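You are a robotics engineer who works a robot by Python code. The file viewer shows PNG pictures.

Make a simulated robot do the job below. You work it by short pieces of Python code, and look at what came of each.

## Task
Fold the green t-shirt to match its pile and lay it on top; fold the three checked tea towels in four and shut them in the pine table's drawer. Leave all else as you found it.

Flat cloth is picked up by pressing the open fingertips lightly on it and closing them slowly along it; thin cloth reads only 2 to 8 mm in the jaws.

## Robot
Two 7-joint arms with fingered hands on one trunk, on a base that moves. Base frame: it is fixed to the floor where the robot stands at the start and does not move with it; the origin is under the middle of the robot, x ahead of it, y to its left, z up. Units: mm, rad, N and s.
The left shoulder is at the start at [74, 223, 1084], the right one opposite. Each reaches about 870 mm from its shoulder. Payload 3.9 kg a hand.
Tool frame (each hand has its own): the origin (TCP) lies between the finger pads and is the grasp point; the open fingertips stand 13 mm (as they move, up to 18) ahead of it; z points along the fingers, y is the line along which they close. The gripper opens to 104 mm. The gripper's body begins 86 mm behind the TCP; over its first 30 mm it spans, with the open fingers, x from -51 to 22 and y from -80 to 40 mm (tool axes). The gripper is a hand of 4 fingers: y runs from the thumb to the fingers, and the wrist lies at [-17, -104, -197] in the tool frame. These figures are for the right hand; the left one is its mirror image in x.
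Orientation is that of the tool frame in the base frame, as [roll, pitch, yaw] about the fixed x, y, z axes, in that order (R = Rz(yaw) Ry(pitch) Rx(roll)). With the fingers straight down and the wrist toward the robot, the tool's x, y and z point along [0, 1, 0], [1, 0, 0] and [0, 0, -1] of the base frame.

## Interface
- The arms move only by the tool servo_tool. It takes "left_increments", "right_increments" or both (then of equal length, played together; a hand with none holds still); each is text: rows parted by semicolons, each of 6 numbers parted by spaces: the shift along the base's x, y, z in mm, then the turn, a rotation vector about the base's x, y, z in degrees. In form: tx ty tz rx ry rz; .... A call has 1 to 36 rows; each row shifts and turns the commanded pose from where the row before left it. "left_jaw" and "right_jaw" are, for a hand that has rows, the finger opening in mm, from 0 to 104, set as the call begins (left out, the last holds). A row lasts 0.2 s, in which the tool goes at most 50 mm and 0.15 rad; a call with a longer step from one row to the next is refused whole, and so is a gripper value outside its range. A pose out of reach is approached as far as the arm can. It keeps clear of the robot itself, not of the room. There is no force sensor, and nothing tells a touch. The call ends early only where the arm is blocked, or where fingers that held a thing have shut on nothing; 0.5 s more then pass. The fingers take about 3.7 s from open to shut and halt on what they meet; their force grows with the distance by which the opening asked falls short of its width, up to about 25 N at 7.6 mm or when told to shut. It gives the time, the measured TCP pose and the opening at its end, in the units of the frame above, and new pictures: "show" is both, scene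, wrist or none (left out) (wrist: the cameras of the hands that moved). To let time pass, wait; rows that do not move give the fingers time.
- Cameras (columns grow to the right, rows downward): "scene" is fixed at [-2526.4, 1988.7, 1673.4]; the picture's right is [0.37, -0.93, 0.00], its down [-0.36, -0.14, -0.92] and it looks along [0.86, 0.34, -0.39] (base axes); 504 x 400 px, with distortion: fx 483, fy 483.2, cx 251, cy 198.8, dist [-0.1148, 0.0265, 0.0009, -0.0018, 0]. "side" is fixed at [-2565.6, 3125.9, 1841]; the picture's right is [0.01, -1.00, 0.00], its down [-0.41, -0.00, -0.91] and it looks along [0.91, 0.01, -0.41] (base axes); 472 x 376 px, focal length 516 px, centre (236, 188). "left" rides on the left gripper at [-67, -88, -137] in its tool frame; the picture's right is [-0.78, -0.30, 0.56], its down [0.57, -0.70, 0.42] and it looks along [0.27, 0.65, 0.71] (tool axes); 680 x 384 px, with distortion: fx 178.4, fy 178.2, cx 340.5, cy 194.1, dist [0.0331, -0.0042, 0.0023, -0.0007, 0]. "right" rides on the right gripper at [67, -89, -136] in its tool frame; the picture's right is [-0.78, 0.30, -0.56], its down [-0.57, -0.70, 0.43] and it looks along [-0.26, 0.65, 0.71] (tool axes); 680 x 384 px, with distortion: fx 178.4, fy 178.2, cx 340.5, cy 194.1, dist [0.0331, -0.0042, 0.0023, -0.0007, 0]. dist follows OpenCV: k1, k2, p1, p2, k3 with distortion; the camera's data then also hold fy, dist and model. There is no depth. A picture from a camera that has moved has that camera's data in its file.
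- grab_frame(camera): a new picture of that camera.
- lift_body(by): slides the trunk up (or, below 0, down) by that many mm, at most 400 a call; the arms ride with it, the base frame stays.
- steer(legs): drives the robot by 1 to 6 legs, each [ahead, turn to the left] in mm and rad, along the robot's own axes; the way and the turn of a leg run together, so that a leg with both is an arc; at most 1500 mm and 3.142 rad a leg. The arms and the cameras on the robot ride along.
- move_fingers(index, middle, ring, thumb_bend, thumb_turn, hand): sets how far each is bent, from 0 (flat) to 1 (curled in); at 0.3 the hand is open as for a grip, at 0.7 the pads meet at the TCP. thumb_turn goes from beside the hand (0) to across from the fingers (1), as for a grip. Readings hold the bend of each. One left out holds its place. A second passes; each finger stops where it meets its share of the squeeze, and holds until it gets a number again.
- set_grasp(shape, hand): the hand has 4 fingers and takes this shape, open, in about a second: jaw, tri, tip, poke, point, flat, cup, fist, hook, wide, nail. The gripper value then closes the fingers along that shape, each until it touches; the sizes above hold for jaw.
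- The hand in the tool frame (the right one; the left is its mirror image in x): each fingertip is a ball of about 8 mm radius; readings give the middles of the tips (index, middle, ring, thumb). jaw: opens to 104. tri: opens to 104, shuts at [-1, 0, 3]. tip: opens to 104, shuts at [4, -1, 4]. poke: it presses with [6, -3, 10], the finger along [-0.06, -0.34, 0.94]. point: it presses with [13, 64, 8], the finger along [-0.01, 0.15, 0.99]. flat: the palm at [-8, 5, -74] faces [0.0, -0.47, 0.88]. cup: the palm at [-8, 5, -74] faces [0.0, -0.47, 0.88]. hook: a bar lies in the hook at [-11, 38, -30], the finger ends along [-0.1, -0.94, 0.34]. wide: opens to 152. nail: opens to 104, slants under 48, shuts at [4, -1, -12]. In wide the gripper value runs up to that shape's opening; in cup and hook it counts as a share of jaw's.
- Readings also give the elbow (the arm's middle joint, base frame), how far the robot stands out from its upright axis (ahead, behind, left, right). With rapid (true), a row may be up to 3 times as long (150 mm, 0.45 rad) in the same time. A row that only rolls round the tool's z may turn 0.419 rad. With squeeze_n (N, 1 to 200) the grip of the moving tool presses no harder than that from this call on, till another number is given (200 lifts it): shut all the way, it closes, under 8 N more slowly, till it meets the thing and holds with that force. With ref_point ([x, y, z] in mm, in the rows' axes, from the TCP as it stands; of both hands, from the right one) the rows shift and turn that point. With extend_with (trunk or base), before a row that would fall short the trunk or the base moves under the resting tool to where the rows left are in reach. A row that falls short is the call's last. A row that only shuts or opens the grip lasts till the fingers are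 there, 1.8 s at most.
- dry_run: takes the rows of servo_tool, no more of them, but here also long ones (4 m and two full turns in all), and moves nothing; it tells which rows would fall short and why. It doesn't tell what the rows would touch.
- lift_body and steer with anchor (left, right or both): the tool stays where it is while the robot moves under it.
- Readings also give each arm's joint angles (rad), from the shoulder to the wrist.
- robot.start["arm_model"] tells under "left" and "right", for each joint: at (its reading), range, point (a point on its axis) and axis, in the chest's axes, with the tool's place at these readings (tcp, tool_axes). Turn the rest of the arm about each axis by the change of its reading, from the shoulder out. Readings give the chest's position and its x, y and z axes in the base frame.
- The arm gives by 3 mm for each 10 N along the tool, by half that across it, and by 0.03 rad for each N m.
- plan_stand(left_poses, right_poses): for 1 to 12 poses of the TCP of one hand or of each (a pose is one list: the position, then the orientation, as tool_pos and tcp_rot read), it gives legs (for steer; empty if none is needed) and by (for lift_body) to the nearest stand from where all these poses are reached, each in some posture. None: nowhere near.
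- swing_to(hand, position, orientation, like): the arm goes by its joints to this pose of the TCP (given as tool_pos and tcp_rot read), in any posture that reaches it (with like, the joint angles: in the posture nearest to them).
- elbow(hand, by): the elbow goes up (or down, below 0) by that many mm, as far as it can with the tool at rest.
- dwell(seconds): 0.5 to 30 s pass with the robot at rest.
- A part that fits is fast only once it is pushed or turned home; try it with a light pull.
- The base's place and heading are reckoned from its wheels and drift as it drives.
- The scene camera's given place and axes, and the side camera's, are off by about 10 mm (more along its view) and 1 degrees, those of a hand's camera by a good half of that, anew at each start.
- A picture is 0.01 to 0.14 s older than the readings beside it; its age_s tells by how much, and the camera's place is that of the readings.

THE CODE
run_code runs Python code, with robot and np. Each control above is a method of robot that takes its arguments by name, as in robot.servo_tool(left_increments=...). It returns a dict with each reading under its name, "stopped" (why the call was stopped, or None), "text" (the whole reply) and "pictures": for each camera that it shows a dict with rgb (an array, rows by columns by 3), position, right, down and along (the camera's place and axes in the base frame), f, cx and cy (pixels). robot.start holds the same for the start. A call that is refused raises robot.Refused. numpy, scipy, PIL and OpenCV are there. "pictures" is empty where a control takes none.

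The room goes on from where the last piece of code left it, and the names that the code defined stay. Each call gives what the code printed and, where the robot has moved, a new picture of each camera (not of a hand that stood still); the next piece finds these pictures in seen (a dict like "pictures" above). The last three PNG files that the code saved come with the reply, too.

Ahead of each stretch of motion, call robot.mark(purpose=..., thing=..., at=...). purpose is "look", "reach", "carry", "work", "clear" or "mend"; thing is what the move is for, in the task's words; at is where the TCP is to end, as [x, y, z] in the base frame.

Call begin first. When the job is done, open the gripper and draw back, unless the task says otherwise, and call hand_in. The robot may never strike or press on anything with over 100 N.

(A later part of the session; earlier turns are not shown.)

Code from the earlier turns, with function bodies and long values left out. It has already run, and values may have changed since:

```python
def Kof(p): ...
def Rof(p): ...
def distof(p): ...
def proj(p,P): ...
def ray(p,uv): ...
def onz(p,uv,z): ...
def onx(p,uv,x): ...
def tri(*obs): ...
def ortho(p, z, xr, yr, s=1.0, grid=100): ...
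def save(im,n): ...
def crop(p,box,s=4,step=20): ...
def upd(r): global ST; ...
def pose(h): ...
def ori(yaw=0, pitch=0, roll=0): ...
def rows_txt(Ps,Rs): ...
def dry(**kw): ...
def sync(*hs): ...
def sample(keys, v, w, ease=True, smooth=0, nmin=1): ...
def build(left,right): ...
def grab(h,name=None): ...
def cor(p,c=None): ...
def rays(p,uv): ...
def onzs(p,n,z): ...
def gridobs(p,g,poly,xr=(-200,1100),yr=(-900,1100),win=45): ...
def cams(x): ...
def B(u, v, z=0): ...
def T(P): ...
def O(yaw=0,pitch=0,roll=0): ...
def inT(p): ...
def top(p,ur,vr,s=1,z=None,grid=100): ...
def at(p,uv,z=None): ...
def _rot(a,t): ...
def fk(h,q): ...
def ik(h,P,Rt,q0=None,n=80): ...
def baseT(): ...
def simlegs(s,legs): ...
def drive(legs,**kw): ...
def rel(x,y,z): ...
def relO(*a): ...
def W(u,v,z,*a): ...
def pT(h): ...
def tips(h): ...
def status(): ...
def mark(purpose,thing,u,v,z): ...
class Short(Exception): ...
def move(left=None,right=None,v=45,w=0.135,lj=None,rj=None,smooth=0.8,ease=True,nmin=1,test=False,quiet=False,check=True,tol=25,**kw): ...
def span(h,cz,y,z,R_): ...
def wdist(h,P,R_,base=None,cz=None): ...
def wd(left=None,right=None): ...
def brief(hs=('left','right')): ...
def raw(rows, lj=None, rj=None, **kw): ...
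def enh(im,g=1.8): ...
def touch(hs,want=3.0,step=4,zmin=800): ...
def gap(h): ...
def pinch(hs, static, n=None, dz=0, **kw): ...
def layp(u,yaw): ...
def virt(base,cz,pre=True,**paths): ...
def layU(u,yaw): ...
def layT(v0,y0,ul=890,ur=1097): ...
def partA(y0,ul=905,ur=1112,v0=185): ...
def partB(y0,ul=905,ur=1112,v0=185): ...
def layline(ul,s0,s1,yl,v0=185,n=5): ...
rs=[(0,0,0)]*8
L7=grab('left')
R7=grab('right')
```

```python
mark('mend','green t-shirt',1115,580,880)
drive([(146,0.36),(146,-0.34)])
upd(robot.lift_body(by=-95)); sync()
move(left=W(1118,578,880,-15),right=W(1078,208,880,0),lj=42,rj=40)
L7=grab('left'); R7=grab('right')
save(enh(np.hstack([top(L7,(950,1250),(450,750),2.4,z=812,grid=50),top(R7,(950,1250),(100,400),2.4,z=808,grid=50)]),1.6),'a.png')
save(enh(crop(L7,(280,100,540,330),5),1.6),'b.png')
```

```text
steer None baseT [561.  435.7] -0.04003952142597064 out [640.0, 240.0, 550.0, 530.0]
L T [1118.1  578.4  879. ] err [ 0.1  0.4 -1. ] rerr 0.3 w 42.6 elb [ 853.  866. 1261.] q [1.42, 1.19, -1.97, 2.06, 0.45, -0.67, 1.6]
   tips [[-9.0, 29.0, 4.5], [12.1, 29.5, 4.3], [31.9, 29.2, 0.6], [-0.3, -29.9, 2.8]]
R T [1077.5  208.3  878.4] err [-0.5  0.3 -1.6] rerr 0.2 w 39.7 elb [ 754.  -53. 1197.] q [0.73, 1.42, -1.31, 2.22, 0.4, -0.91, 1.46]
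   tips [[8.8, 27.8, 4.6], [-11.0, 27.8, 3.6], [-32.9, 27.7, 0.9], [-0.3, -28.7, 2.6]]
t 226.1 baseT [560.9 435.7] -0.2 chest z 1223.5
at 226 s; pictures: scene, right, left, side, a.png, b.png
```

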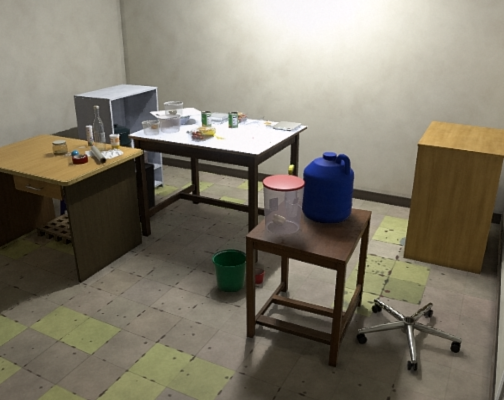

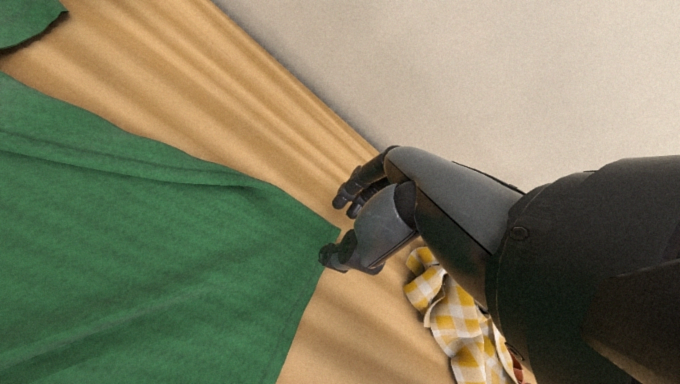

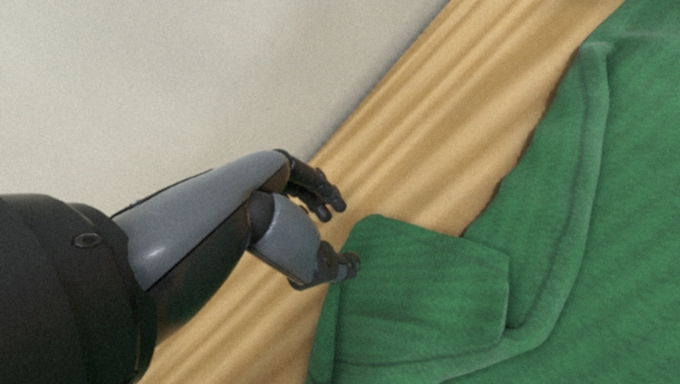

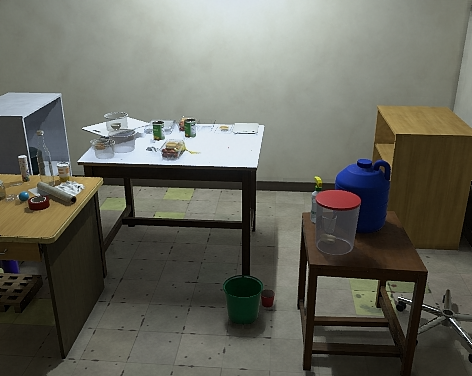

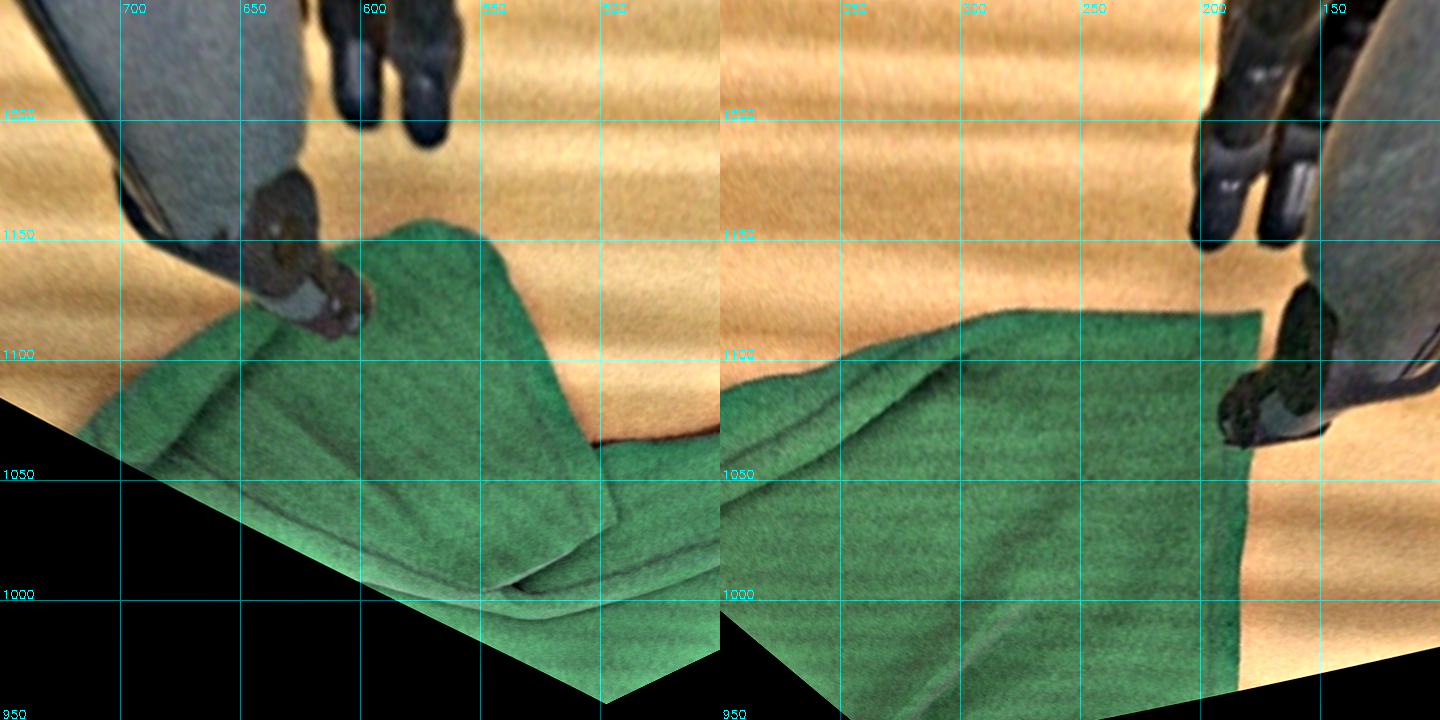

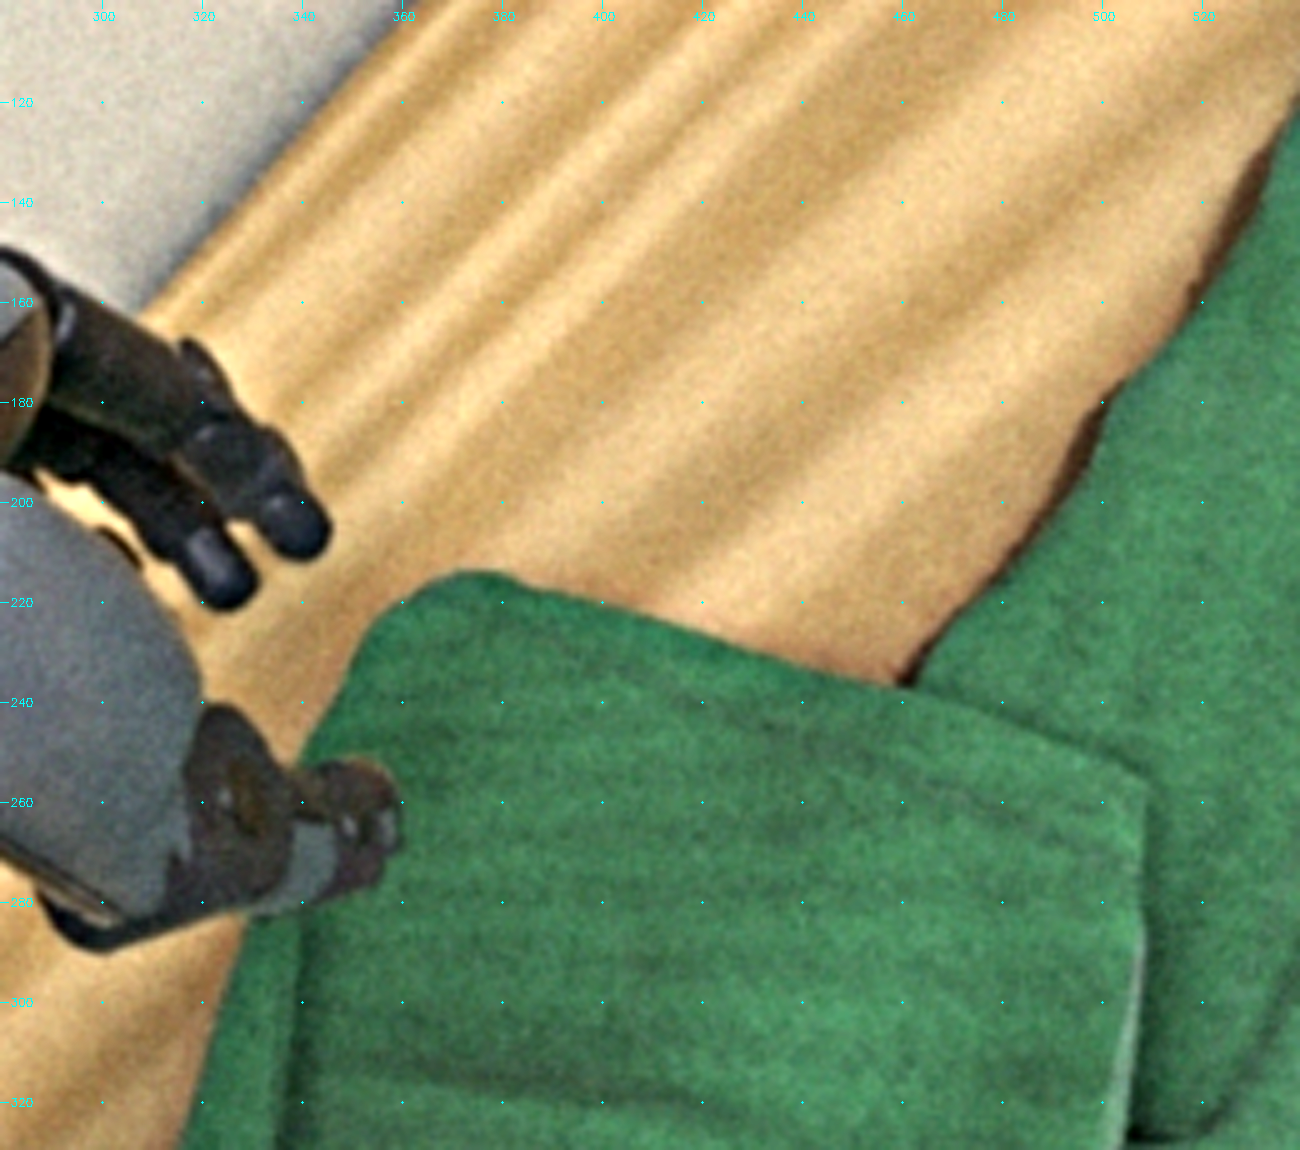

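```python
mark('mend','green t-shirt',1119,575,812)
move(left=[W(1119,575,832,-10),W(1119,575,812)],right=[W(1084,208,832),W(1084,208,815)],v=[25,9],smooth=.3,quiet=True)
touch(['left','right'],want=3.5)
pinch(['left','right'],'thumb')
if min(max(gap('left')),max(gap('right')))>12:
    mark('mend','green t-shirt',1290,675,850)
    move(left=[W(1120,590,880,-10),W(1210,650,930,-5),W(1292,678,855,0,5)],right=[W(1080,208,850),W(1125,208,880),W(1178,207,840)],v=25); print(gap('left'),gap('right'))
    L7=grab('left'); R7=grab('right')
```

```text
L cmd z 808.0 err [ 0.5 -0.3  4.7] rot [-0.  -0.1  0.2] w 42.9 tips [[-9.2, 27.9, 3.7], [12.1, 29.5, 4.3], [31.9, 29.2, 0.6], [-0.3, -29.9, 2.8]] [0.54, 0.54, 0.54, 0.53, 1.0]
R cmd z 815.0 err [0.2 0.  2.6] rot [-0.  -0.4  0.3] w 42.0 tips [[9.4, 27.8, 2.8], [-11.0, 27.8, 3.6], [-32.9, 27.7, 0.9], [-0.3, -28.5, 1.4]] [0.55, 0.55, 0.54, 0.53, 1.0]
L cmd z 808.0 err [ 2.  -1.   5.3] rot [ 0.1 -0.4  0.1] w 0.0 tips [[-7.6, 8.0, 3.9], [10.8, 5.3, 5.1], [28.7, 1.1, 1.2], [0.2, -10.0, 2.5]] [0.7, 0.7, 0.72, 0.7, 1.0]
R cmd z 815.0 err [ 0.6 -0.1  2.7] rot [-0.1 -0.7  0.2] w 5.5 tips [[8.4, 12.5, 4.7], [-10.7, 10.0, 3.5], [-30.4, 6.1, 1.1], [0.6, 0.6, -1.7]] [0.66, 0.69, 0.7, 0.71, 1.0]
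gap {'left': (18.0, 15.3), 'right': (11.9, 9.4)}
at 231 s; pictures: scene, right, left, side
```

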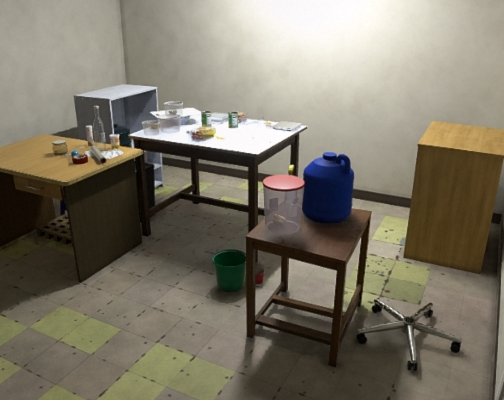

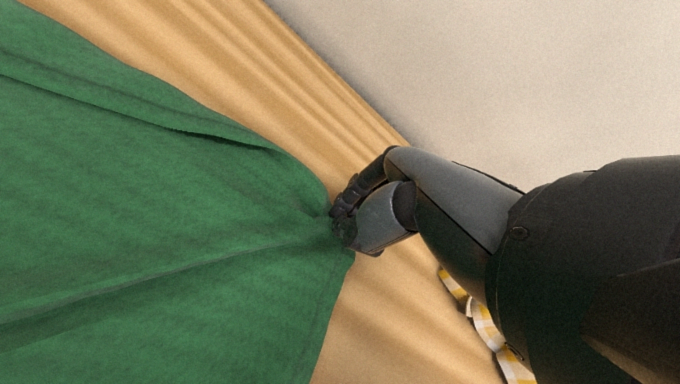

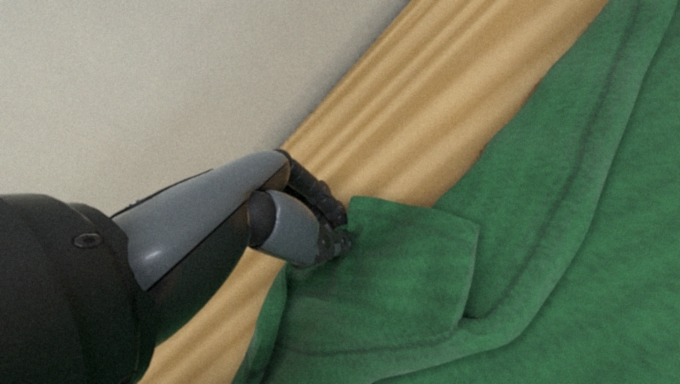

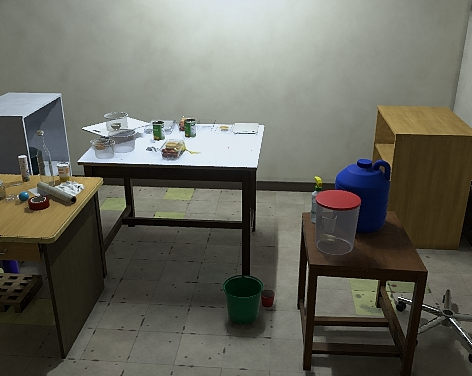

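```python
R7=grab('right'); save(enh(crop(R7,(270,150,420,300),7),1.7),'a.png'); brief()
```

```text
L cmd z 808.0 err [ 2.  -1.   5.3] rot [ 0.1 -0.4  0.1] w 0.0 tips [[-7.6, 8.0, 3.9], [10.8, 5.3, 5.1], [28.7, 1.1, 1.2], [0.2, -10.0, 2.5]] [0.7, 0.7, 0.72, 0.7, 1.0]
R cmd z 815.0 err [ 0.6 -0.1  2.7] rot [-0.1 -0.7  0.2] w 5.5 tips [[8.4, 12.5, 4.7], [-10.7, 10.0, 3.5], [-30.4, 6.1, 1.1], [0.6, 0.6, -1.7]] [0.66, 0.69, 0.7, 0.71, 1.0]
at 231 s; pictures: a.png
```

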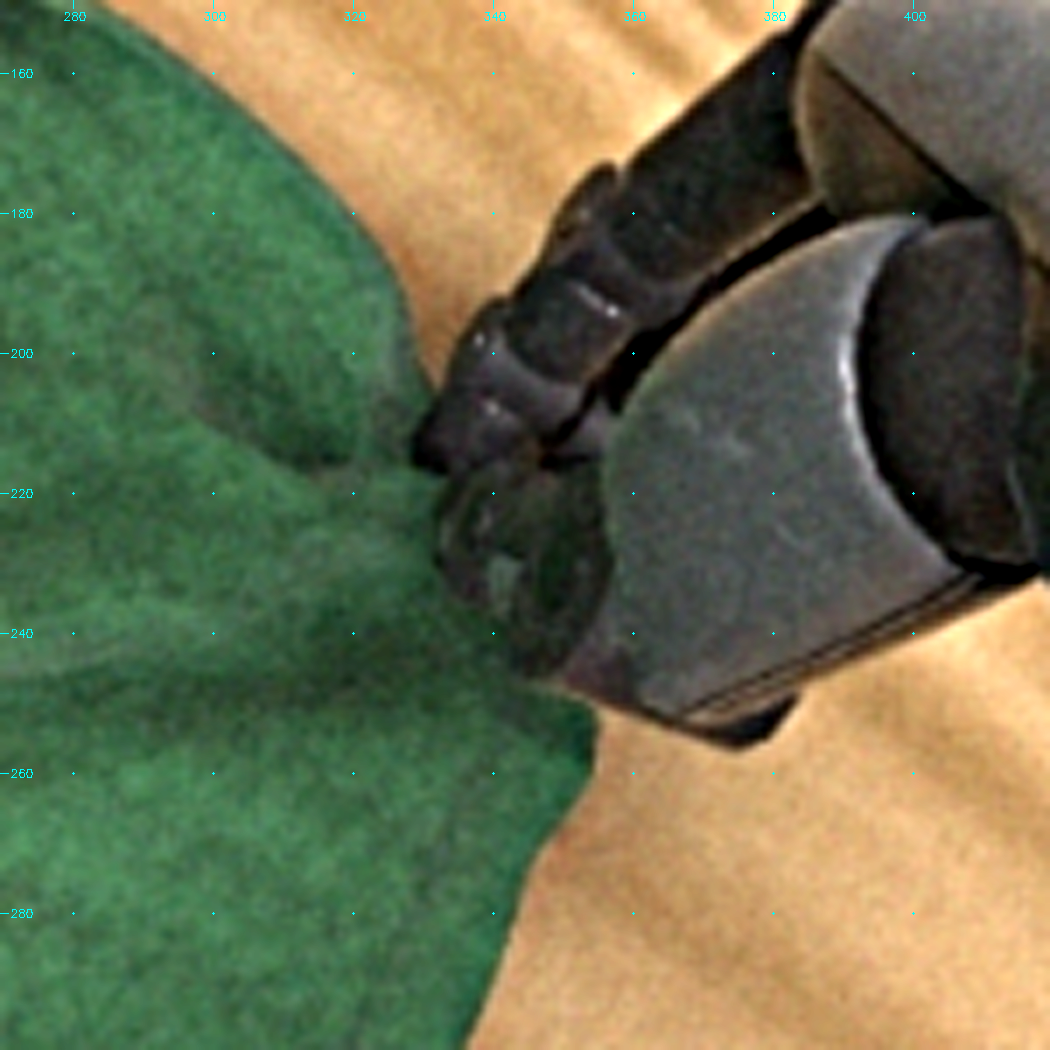

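```python
move(right=W(1068,208,840),v=12,quiet=True); brief(['right']); print(gap('right'))
R7=grab('right'); save(enh(top(R7,(950,1200),(120,370),3,z=808,grid=50),1.6),'a.png')
```

```text
R cmd z 840.0 err [ 0.5 -0.7 -1.5] rot [ 0.1 -0.1  0.2] w 4.6 tips [[8.4, 12.5, 4.7], [-10.7, 10.0, 3.5], [-30.2, 4.4, 1.4], [0.6, -0.3, -0.5]] [0.66, 0.68, 0.71, 0.73, 1.0]
(12.8, 10.3)
at 233 s; pictures: scene, right, side, a.png
```

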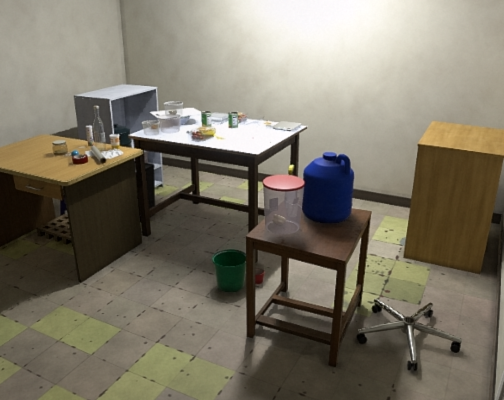

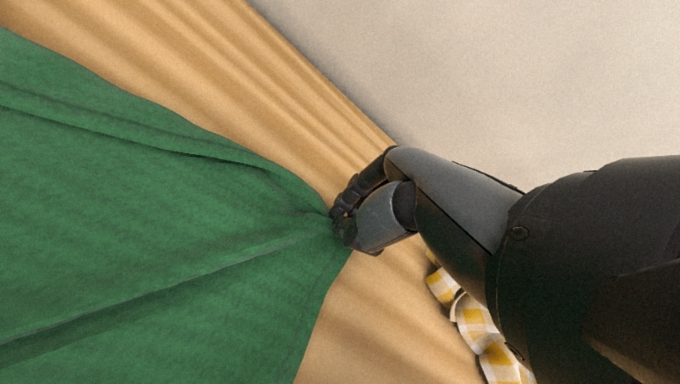

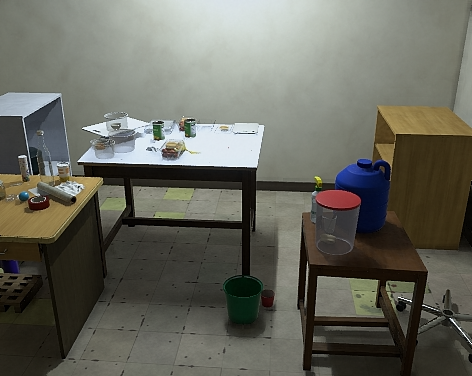

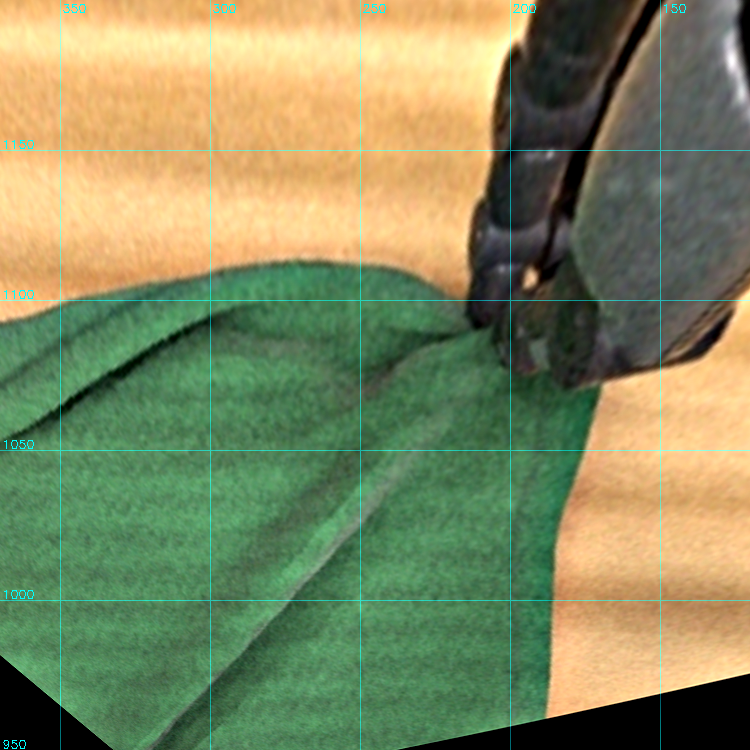

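```python
mark('mend','green t-shirt',1290,675,850)
move(left=[W(1120,590,880,-10),W(1210,650,930,-5),W(1290,676,855,0,5)],right=[W(1080,208,860),W(1135,206,880),W(1192,204,842)],v=25); print(gap('left'),gap('right'))
L7=grab('left'); R7=grab('right')
```

```text
L T [1290.5  676.3  854.1] err [ 0.5  0.3 -0.9] rerr 0.4 w 0.0 elb [ 893.  820. 1216.] q [1.32, 0.94, -1.9, 1.36, 0.68, -0.47, 1.5]
   tips [[-6.5, 5.9, 4.0], [10.6, 5.7, 4.5], [28.7, 1.1, 1.2], [0.0, -8.0, 2.9]]
R T [1192.2  203.5  841.2] err [ 0.2 -0.5 -0.8] rerr 0.1 w 4.3 elb [ 820.   -7. 1155.] q [0.86, 1.11, -1.34, 1.74, 0.56, -0.8, 1.26]
   tips [[8.4, 12.5, 4.7], [-10.7, 10.0, 3.5], [-30.2, 4.4, 1.4], [0.6, -0.3, -0.5]]
t 237.2 baseT [560.9 435.7] -0.2 chest z 1223.5
(13.9, 13.7) (12.8, 10.3)
at 237 s; pictures: scene, right, left, side
```

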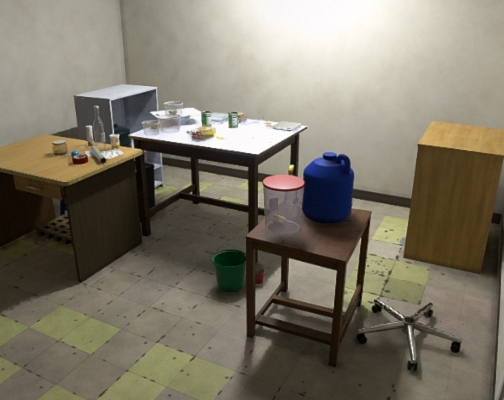

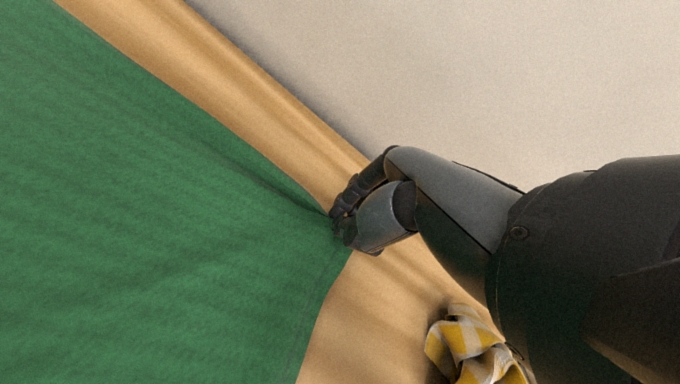

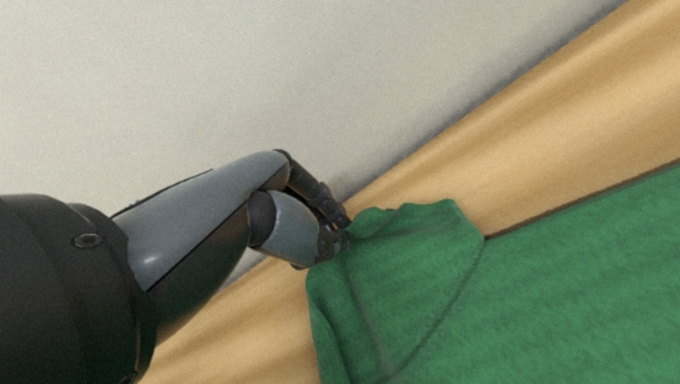

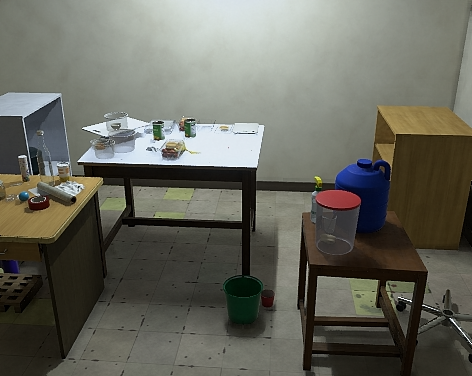

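```python
save(enh(np.vstack([top(L7,(1000,1400),(100,900),1.6,z=815,grid=50),top(R7,(1000,1400),(100,900),1.6,z=812,grid=50)]),1.6),'a.png')
```

```text
at 237 s; pictures: a.png
```

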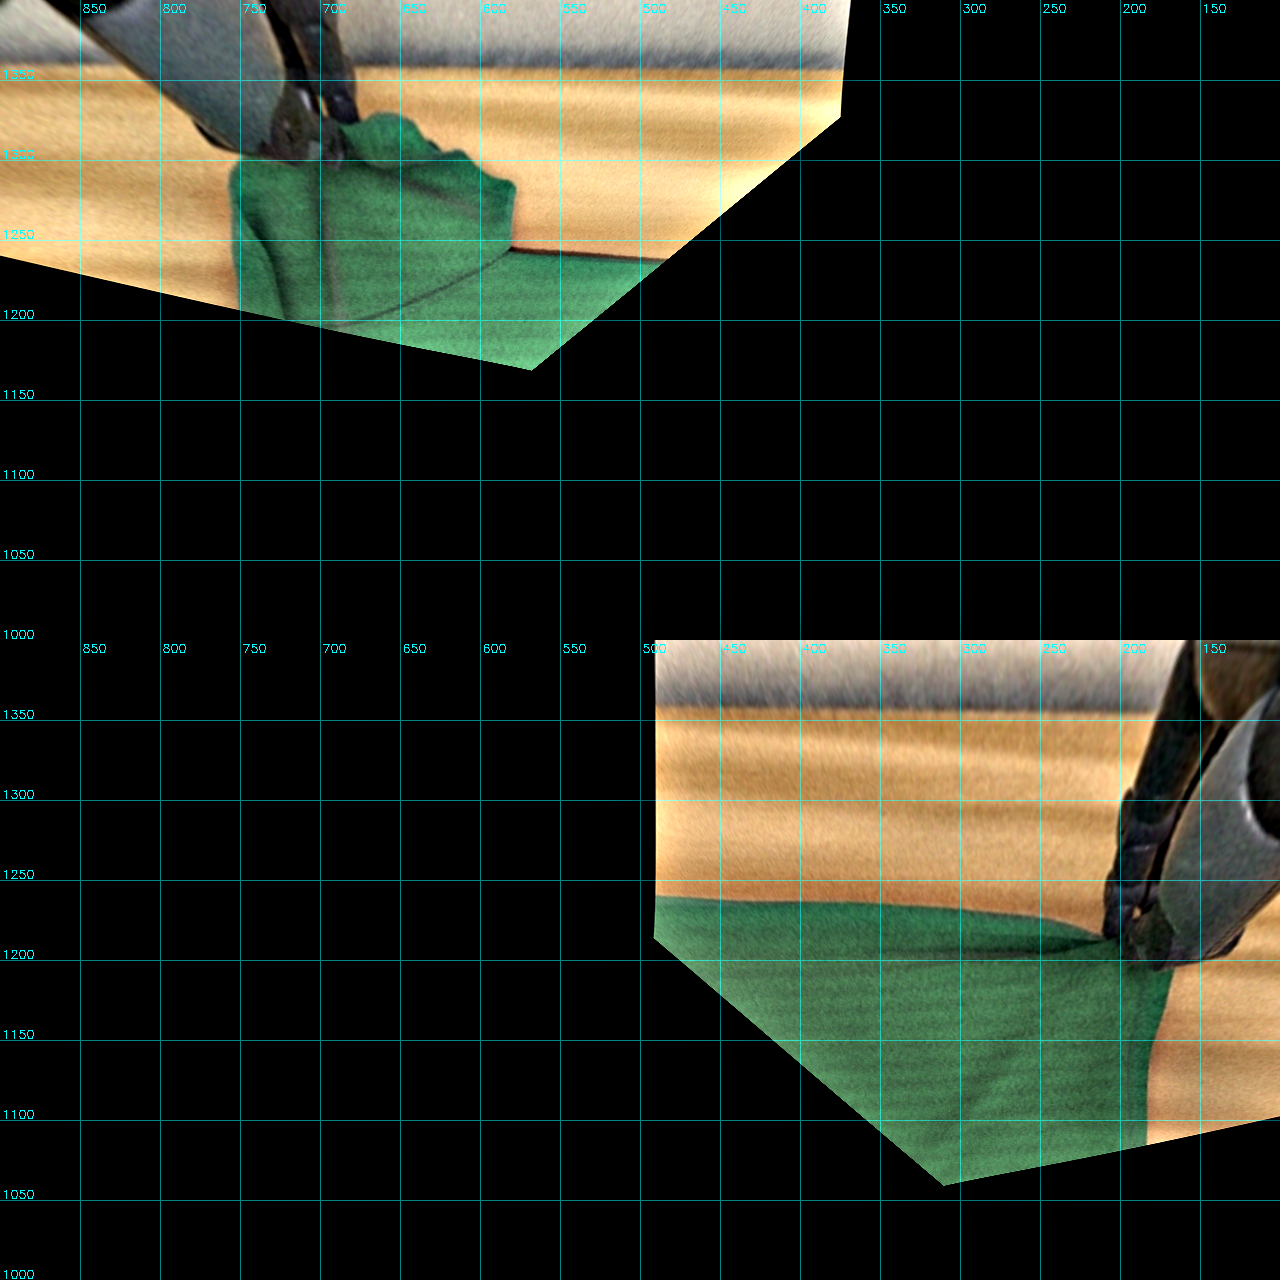

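```python
mark('mend','green t-shirt',1080,740,930)
move(left=W(1296,680,828,0,3),v=12,quiet=True)
raw({'left':[(0,0,0)]*8},lj=44)
move(left=[W(1285,690,885),W(1090,800,960,-50)],smooth=.5)
L7=grab('left'); save(enh(top(L7,(780,1400),(480,920),2,z=810,grid=50),1.7),'a.png')
```

```text
L T [1090.2  800.5  958.8] err [ 0.2  0.5 -1.2] rerr 0.3 w 44.4 elb [ 726.  925. 1319.] q [1.61, 1.72, -1.93, 1.89, 2.28, -0.62, -0.84]
   tips [[-10.0, 29.8, 4.2], [10.5, 30.7, 4.8], [31.7, 29.8, 0.3], [0.4, -30.1, 3.2]]
R T [1192.3  203.6  840.8] err [ 0.3 -0.4 -1.2] rerr 0.1 w 4.3 elb [ 821.   -7. 1155.] q [0.87, 1.11, -1.34, 1.74, 0.56, -0.81, 1.26]
   tips [[8.4, 12.5, 4.7], [-10.7, 10.0, 3.5], [-30.2, 4.4, 1.4], [0.6, -0.3, -0.5]]
t 243.7 baseT [560.9 435.7] -0.0 chest z 1222.5
at 244 s; pictures: scene, left, side, a.png
```

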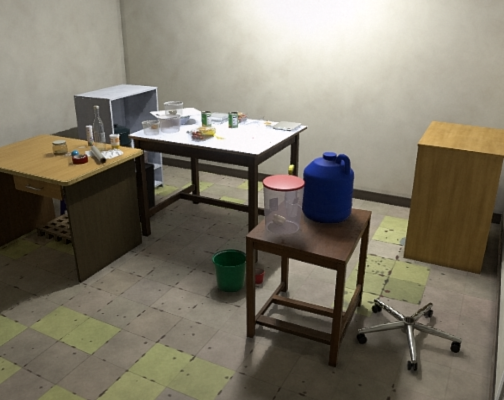

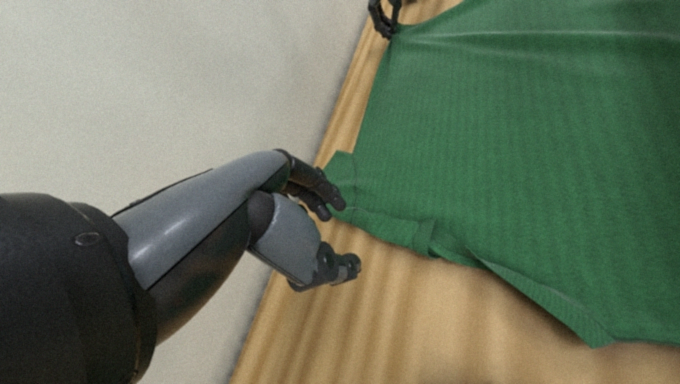

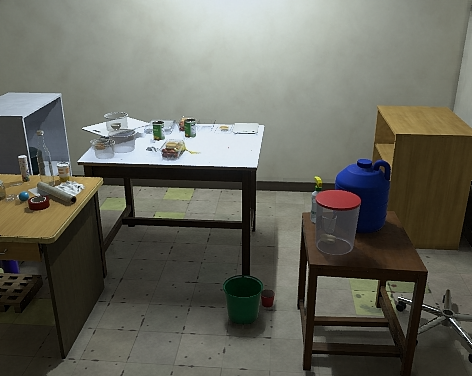

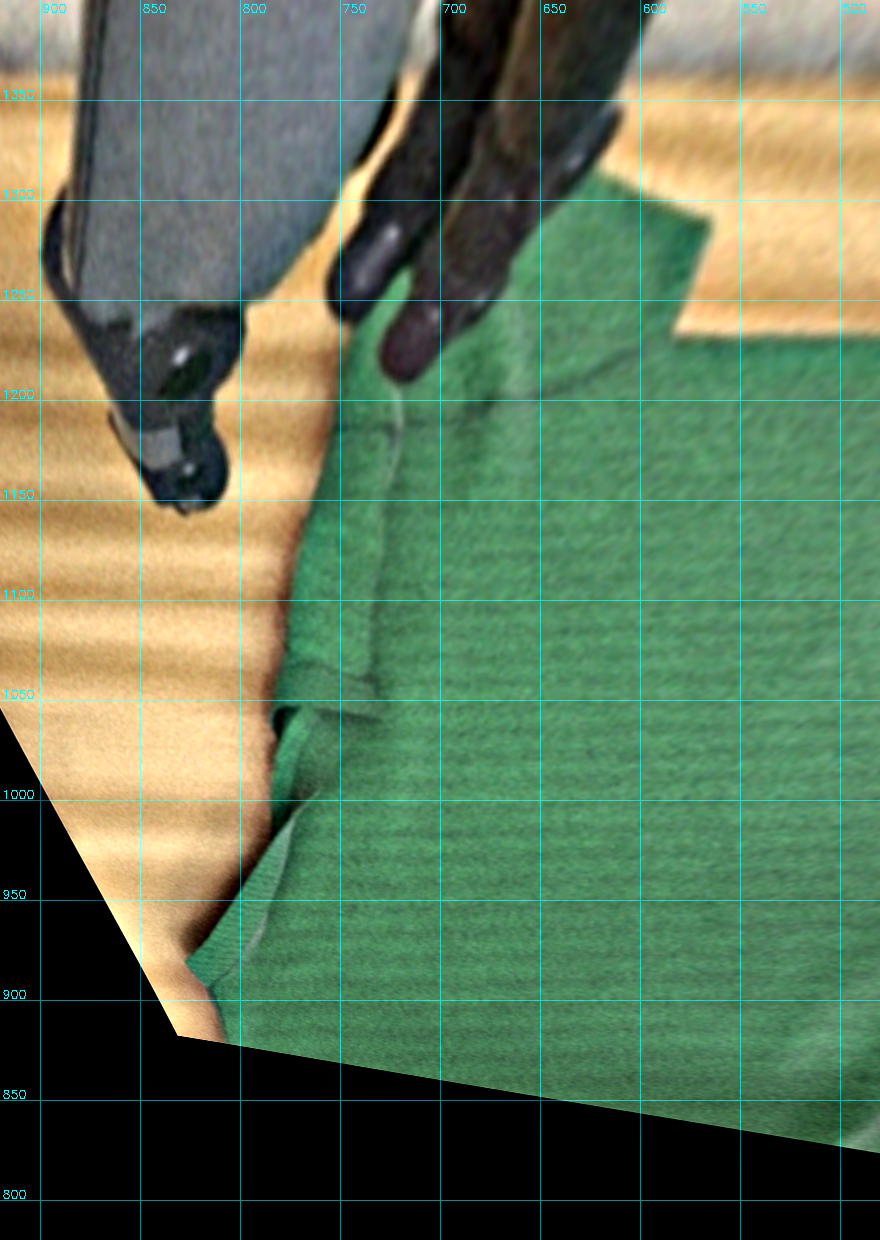

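```python
mark('mend','green t-shirt',1080,875,822)
move(left=[W(1080,725,870,-90,-10),W(1080,725,821,-90,-10)],v=[40,18],smooth=.3,quiet=True); brief(['left'])
move(left=[W(1080,790,822),W(1080,870,825),W(1085,880,900,-80,-3),W(1110,830,950,-60)],v=[14,14,30,40],smooth=.3,quiet=True)
L7=grab('left'); save(enh(top(L7,(780,1400),(480,920),2,z=810,grid=50),1.7),'a.png')
```

```text
L cmd z 821.0 err [ 0.6  0.7 -1. ] rot [ 0.2 -0.   0.3] w 44.4 tips [[-10.0, 29.8, 4.2], [10.5, 30.7, 4.8], [31.7, 29.8, 0.3], [0.4, -30.1, 3.2]] [0.53, 0.53, 0.53, 0.51, 1.0]
at 250 s; pictures: scene, left, side, a.png
```

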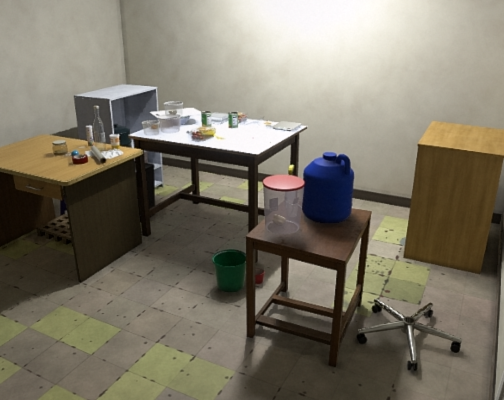

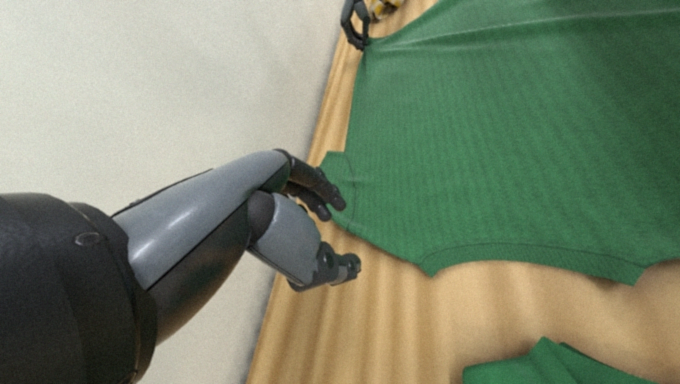

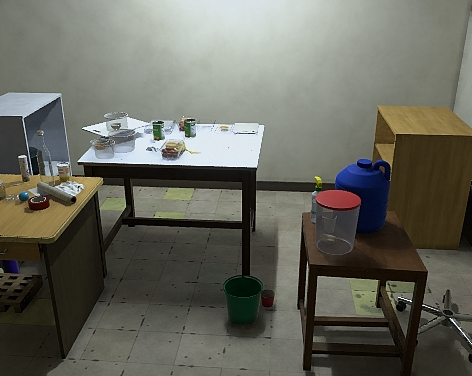

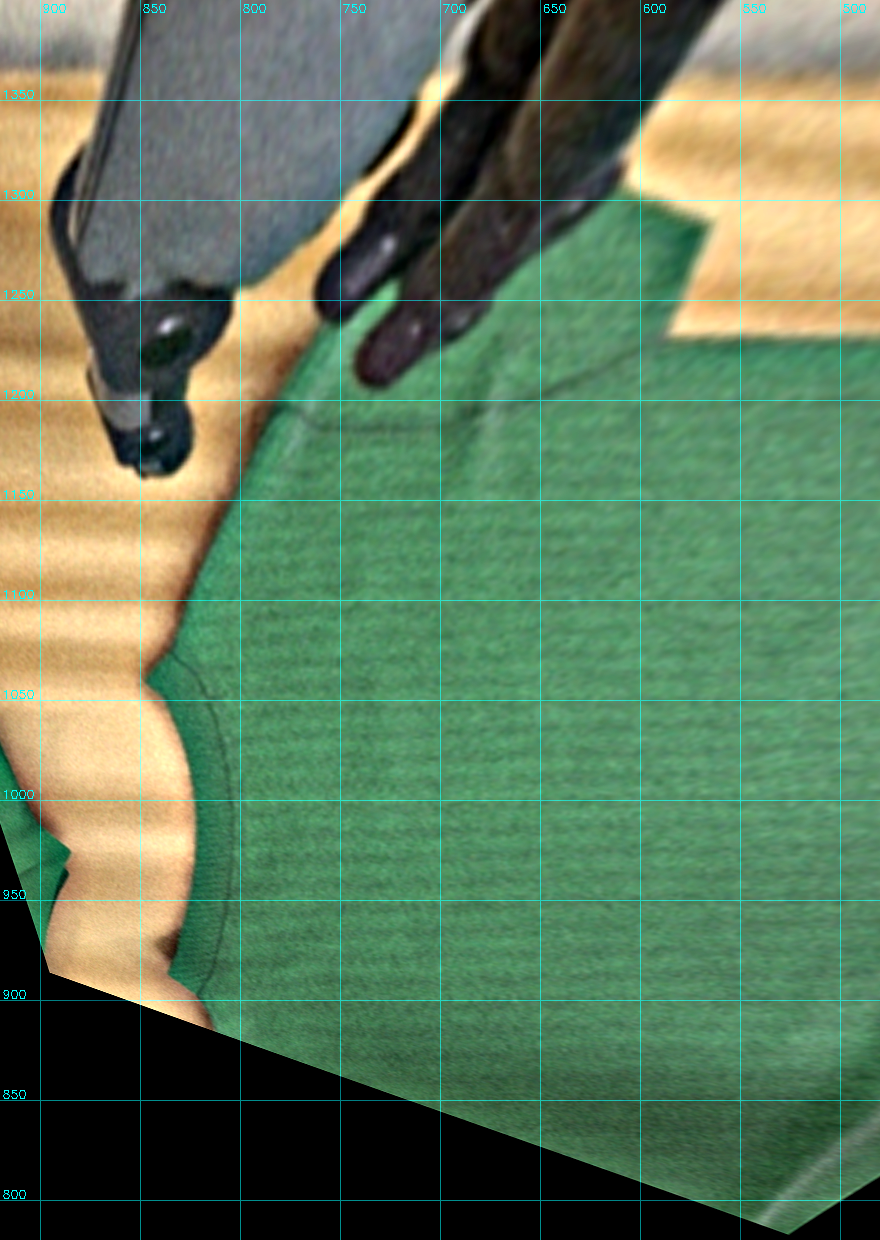

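```python
mark('reach','green t-shirt',1305,680,865)
move(left=W(1305,680,865,0,0))
L7=grab('left'); save(enh(top(L7,(1150,1400),(530,800),3,z=806,grid=50),1.5),'a.png')
```

```text
L T [1305.4  680.5  864.7] err [ 0.4  0.5 -0.3] rerr 0.1 w 44.4 elb [ 869.  802. 1106.] q [0.87, 0.74, -0.96, 1.2, 0.73, -0.88, 0.73]
   tips [[-10.0, 29.8, 4.2], [10.5, 30.7, 4.8], [31.7, 29.8, 0.3], [0.4, -30.1, 3.2]]
R T [1192.1  203.7  840.9] err [ 0.1 -0.3 -1.1] rerr 0.1 w 4.3 elb [ 821.   -7. 1156.] q [0.87, 1.11, -1.34, 1.74, 0.56, -0.8, 1.27]
   tips [[8.4, 11.7, 4.6], [-10.7, 10.0, 3.5], [-30.2, 4.4, 1.4], [0.6, -0.3, -0.5]]
t 254.1 baseT [560.9 435.7] -0.2 chest z 1223.9
at 254 s; pictures: scene, left, side, a.png
```

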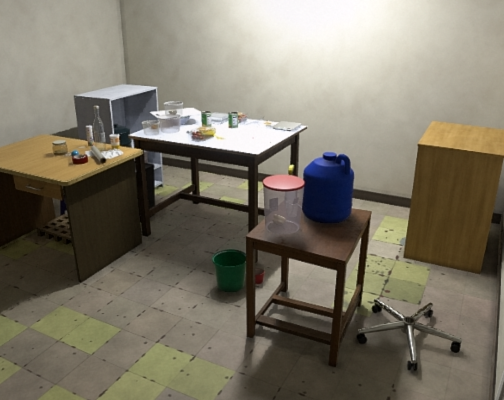

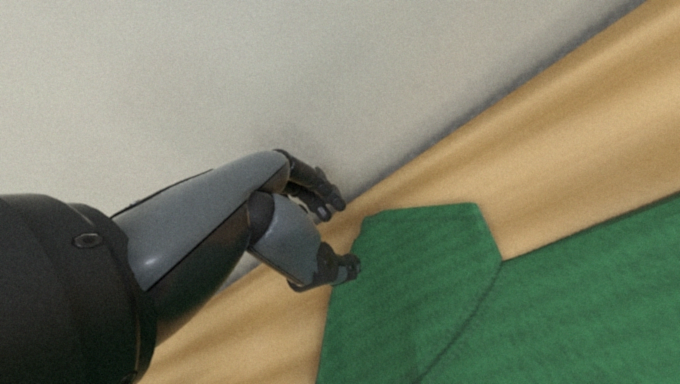

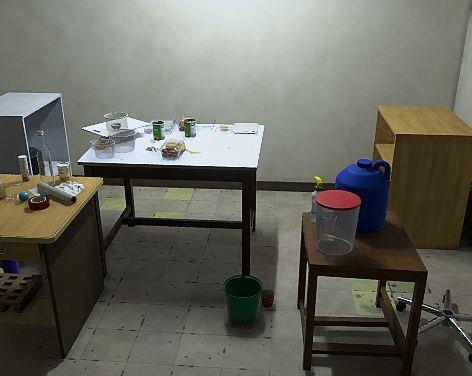

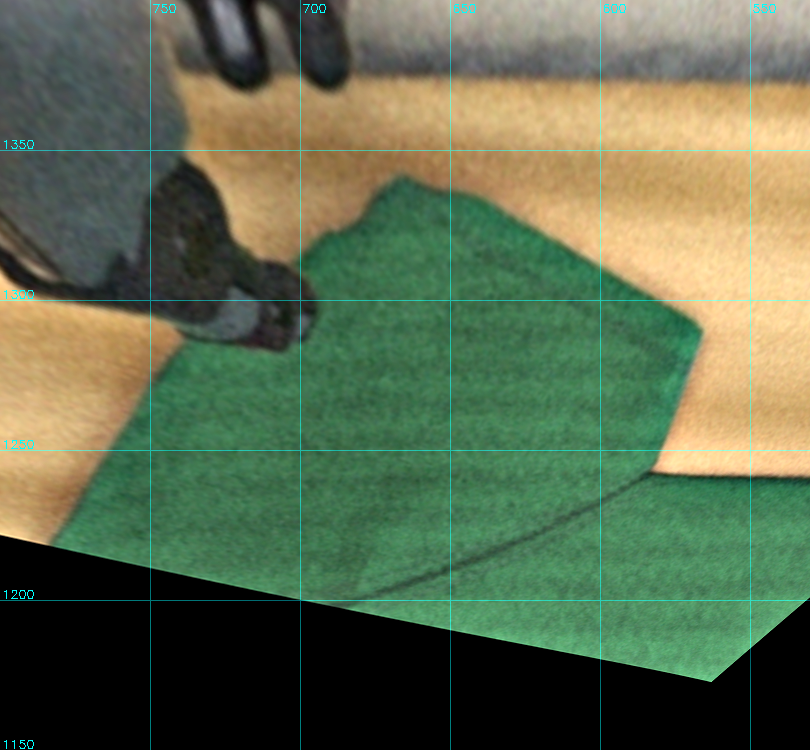

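```python
mark('reach','green t-shirt',1298,665,809)
move(left=[W(1298,665,830),W(1298,665,809)],v=[22,9],smooth=.3,quiet=True)
touch(['left'],want=4)
mark('work','green t-shirt',995,668,838)
pinch(['left'],'thumb')
if max(gap('left'))>12.5:
    move(left=[W(1268,666,855),W(1205,668,920),W(1125,668,945),W(1050,668,910),W(997,668,838)],
         right=[W(1187,204,850),W(1160,204,872),W(1125,204,882),W(1088,204,865),W(1066,204,834)],v=28); print(gap('left'),gap('right'))
    L7=grab('left'); R7=grab('right')
    save(enh(np.vstack([top(L7,(850,1250),(100,950),1.5,z=812,grid=50),top(R7,(850,1250),(100,950),1.5,z=812,grid=50)])),'a.png')
```

```text
L cmd z 809.0 err [1.  0.1 4. ] rot [-0.  -0.3  0.1] w 44.7 tips [[-9.7, 29.7, 3.7], [10.5, 30.7, 4.8], [31.7, 29.8, 0.3], [0.4, -30.1, 3.2]] [0.53, 0.53, 0.53, 0.52, 1.0]
L cmd z 809.0 err [ 2.  -1.2  5.4] rot [-0.  -0.4 -0. ] w 0.0 tips [[-6.8, 6.9, 4.9], [10.8, 5.6, 5.4], [28.6, 1.2, -0.2], [1.3, -10.5, 4.1]] [0.68, 0.7, 0.72, 0.7, 1.0]
gap {'left': (17.4, 16.1)}
L T [997.4 668.3 837.4] err [ 0.4  0.3 -0.6] rerr 0.4 w 0.0 elb [ 669.  933. 1132.] q [0.08, 1.32, -0.88, 2.33, 0.13, -0.99, 1.35]
   tips [[-6.8, 6.9, 4.9], [10.8, 5.2, 5.6], [29.1, 0.2, 0.1], [1.3, -10.5, 4.1]]
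R T [1065.6  203.9  832.5] err [-0.4 -0.1 -1.5] rerr 0.2 w 4.3 elb [ 750.  -51. 1173.] q [0.64, 1.35, -1.34, 2.14, 0.25, -0.87, 1.52]
   tips [[8.4, 11.7, 4.6], [-10.7, 10.0, 3.5], [-30.2, 4.4, 1.4], [0.1, 1.1, -0.7]]
t 261.7 baseT [560.9 435.7] -0.2 chest z 1224.2
(17.4, 15.7) (10.6, 8.9)
at 262 s; pictures: scene, right, left, side, a.png
```

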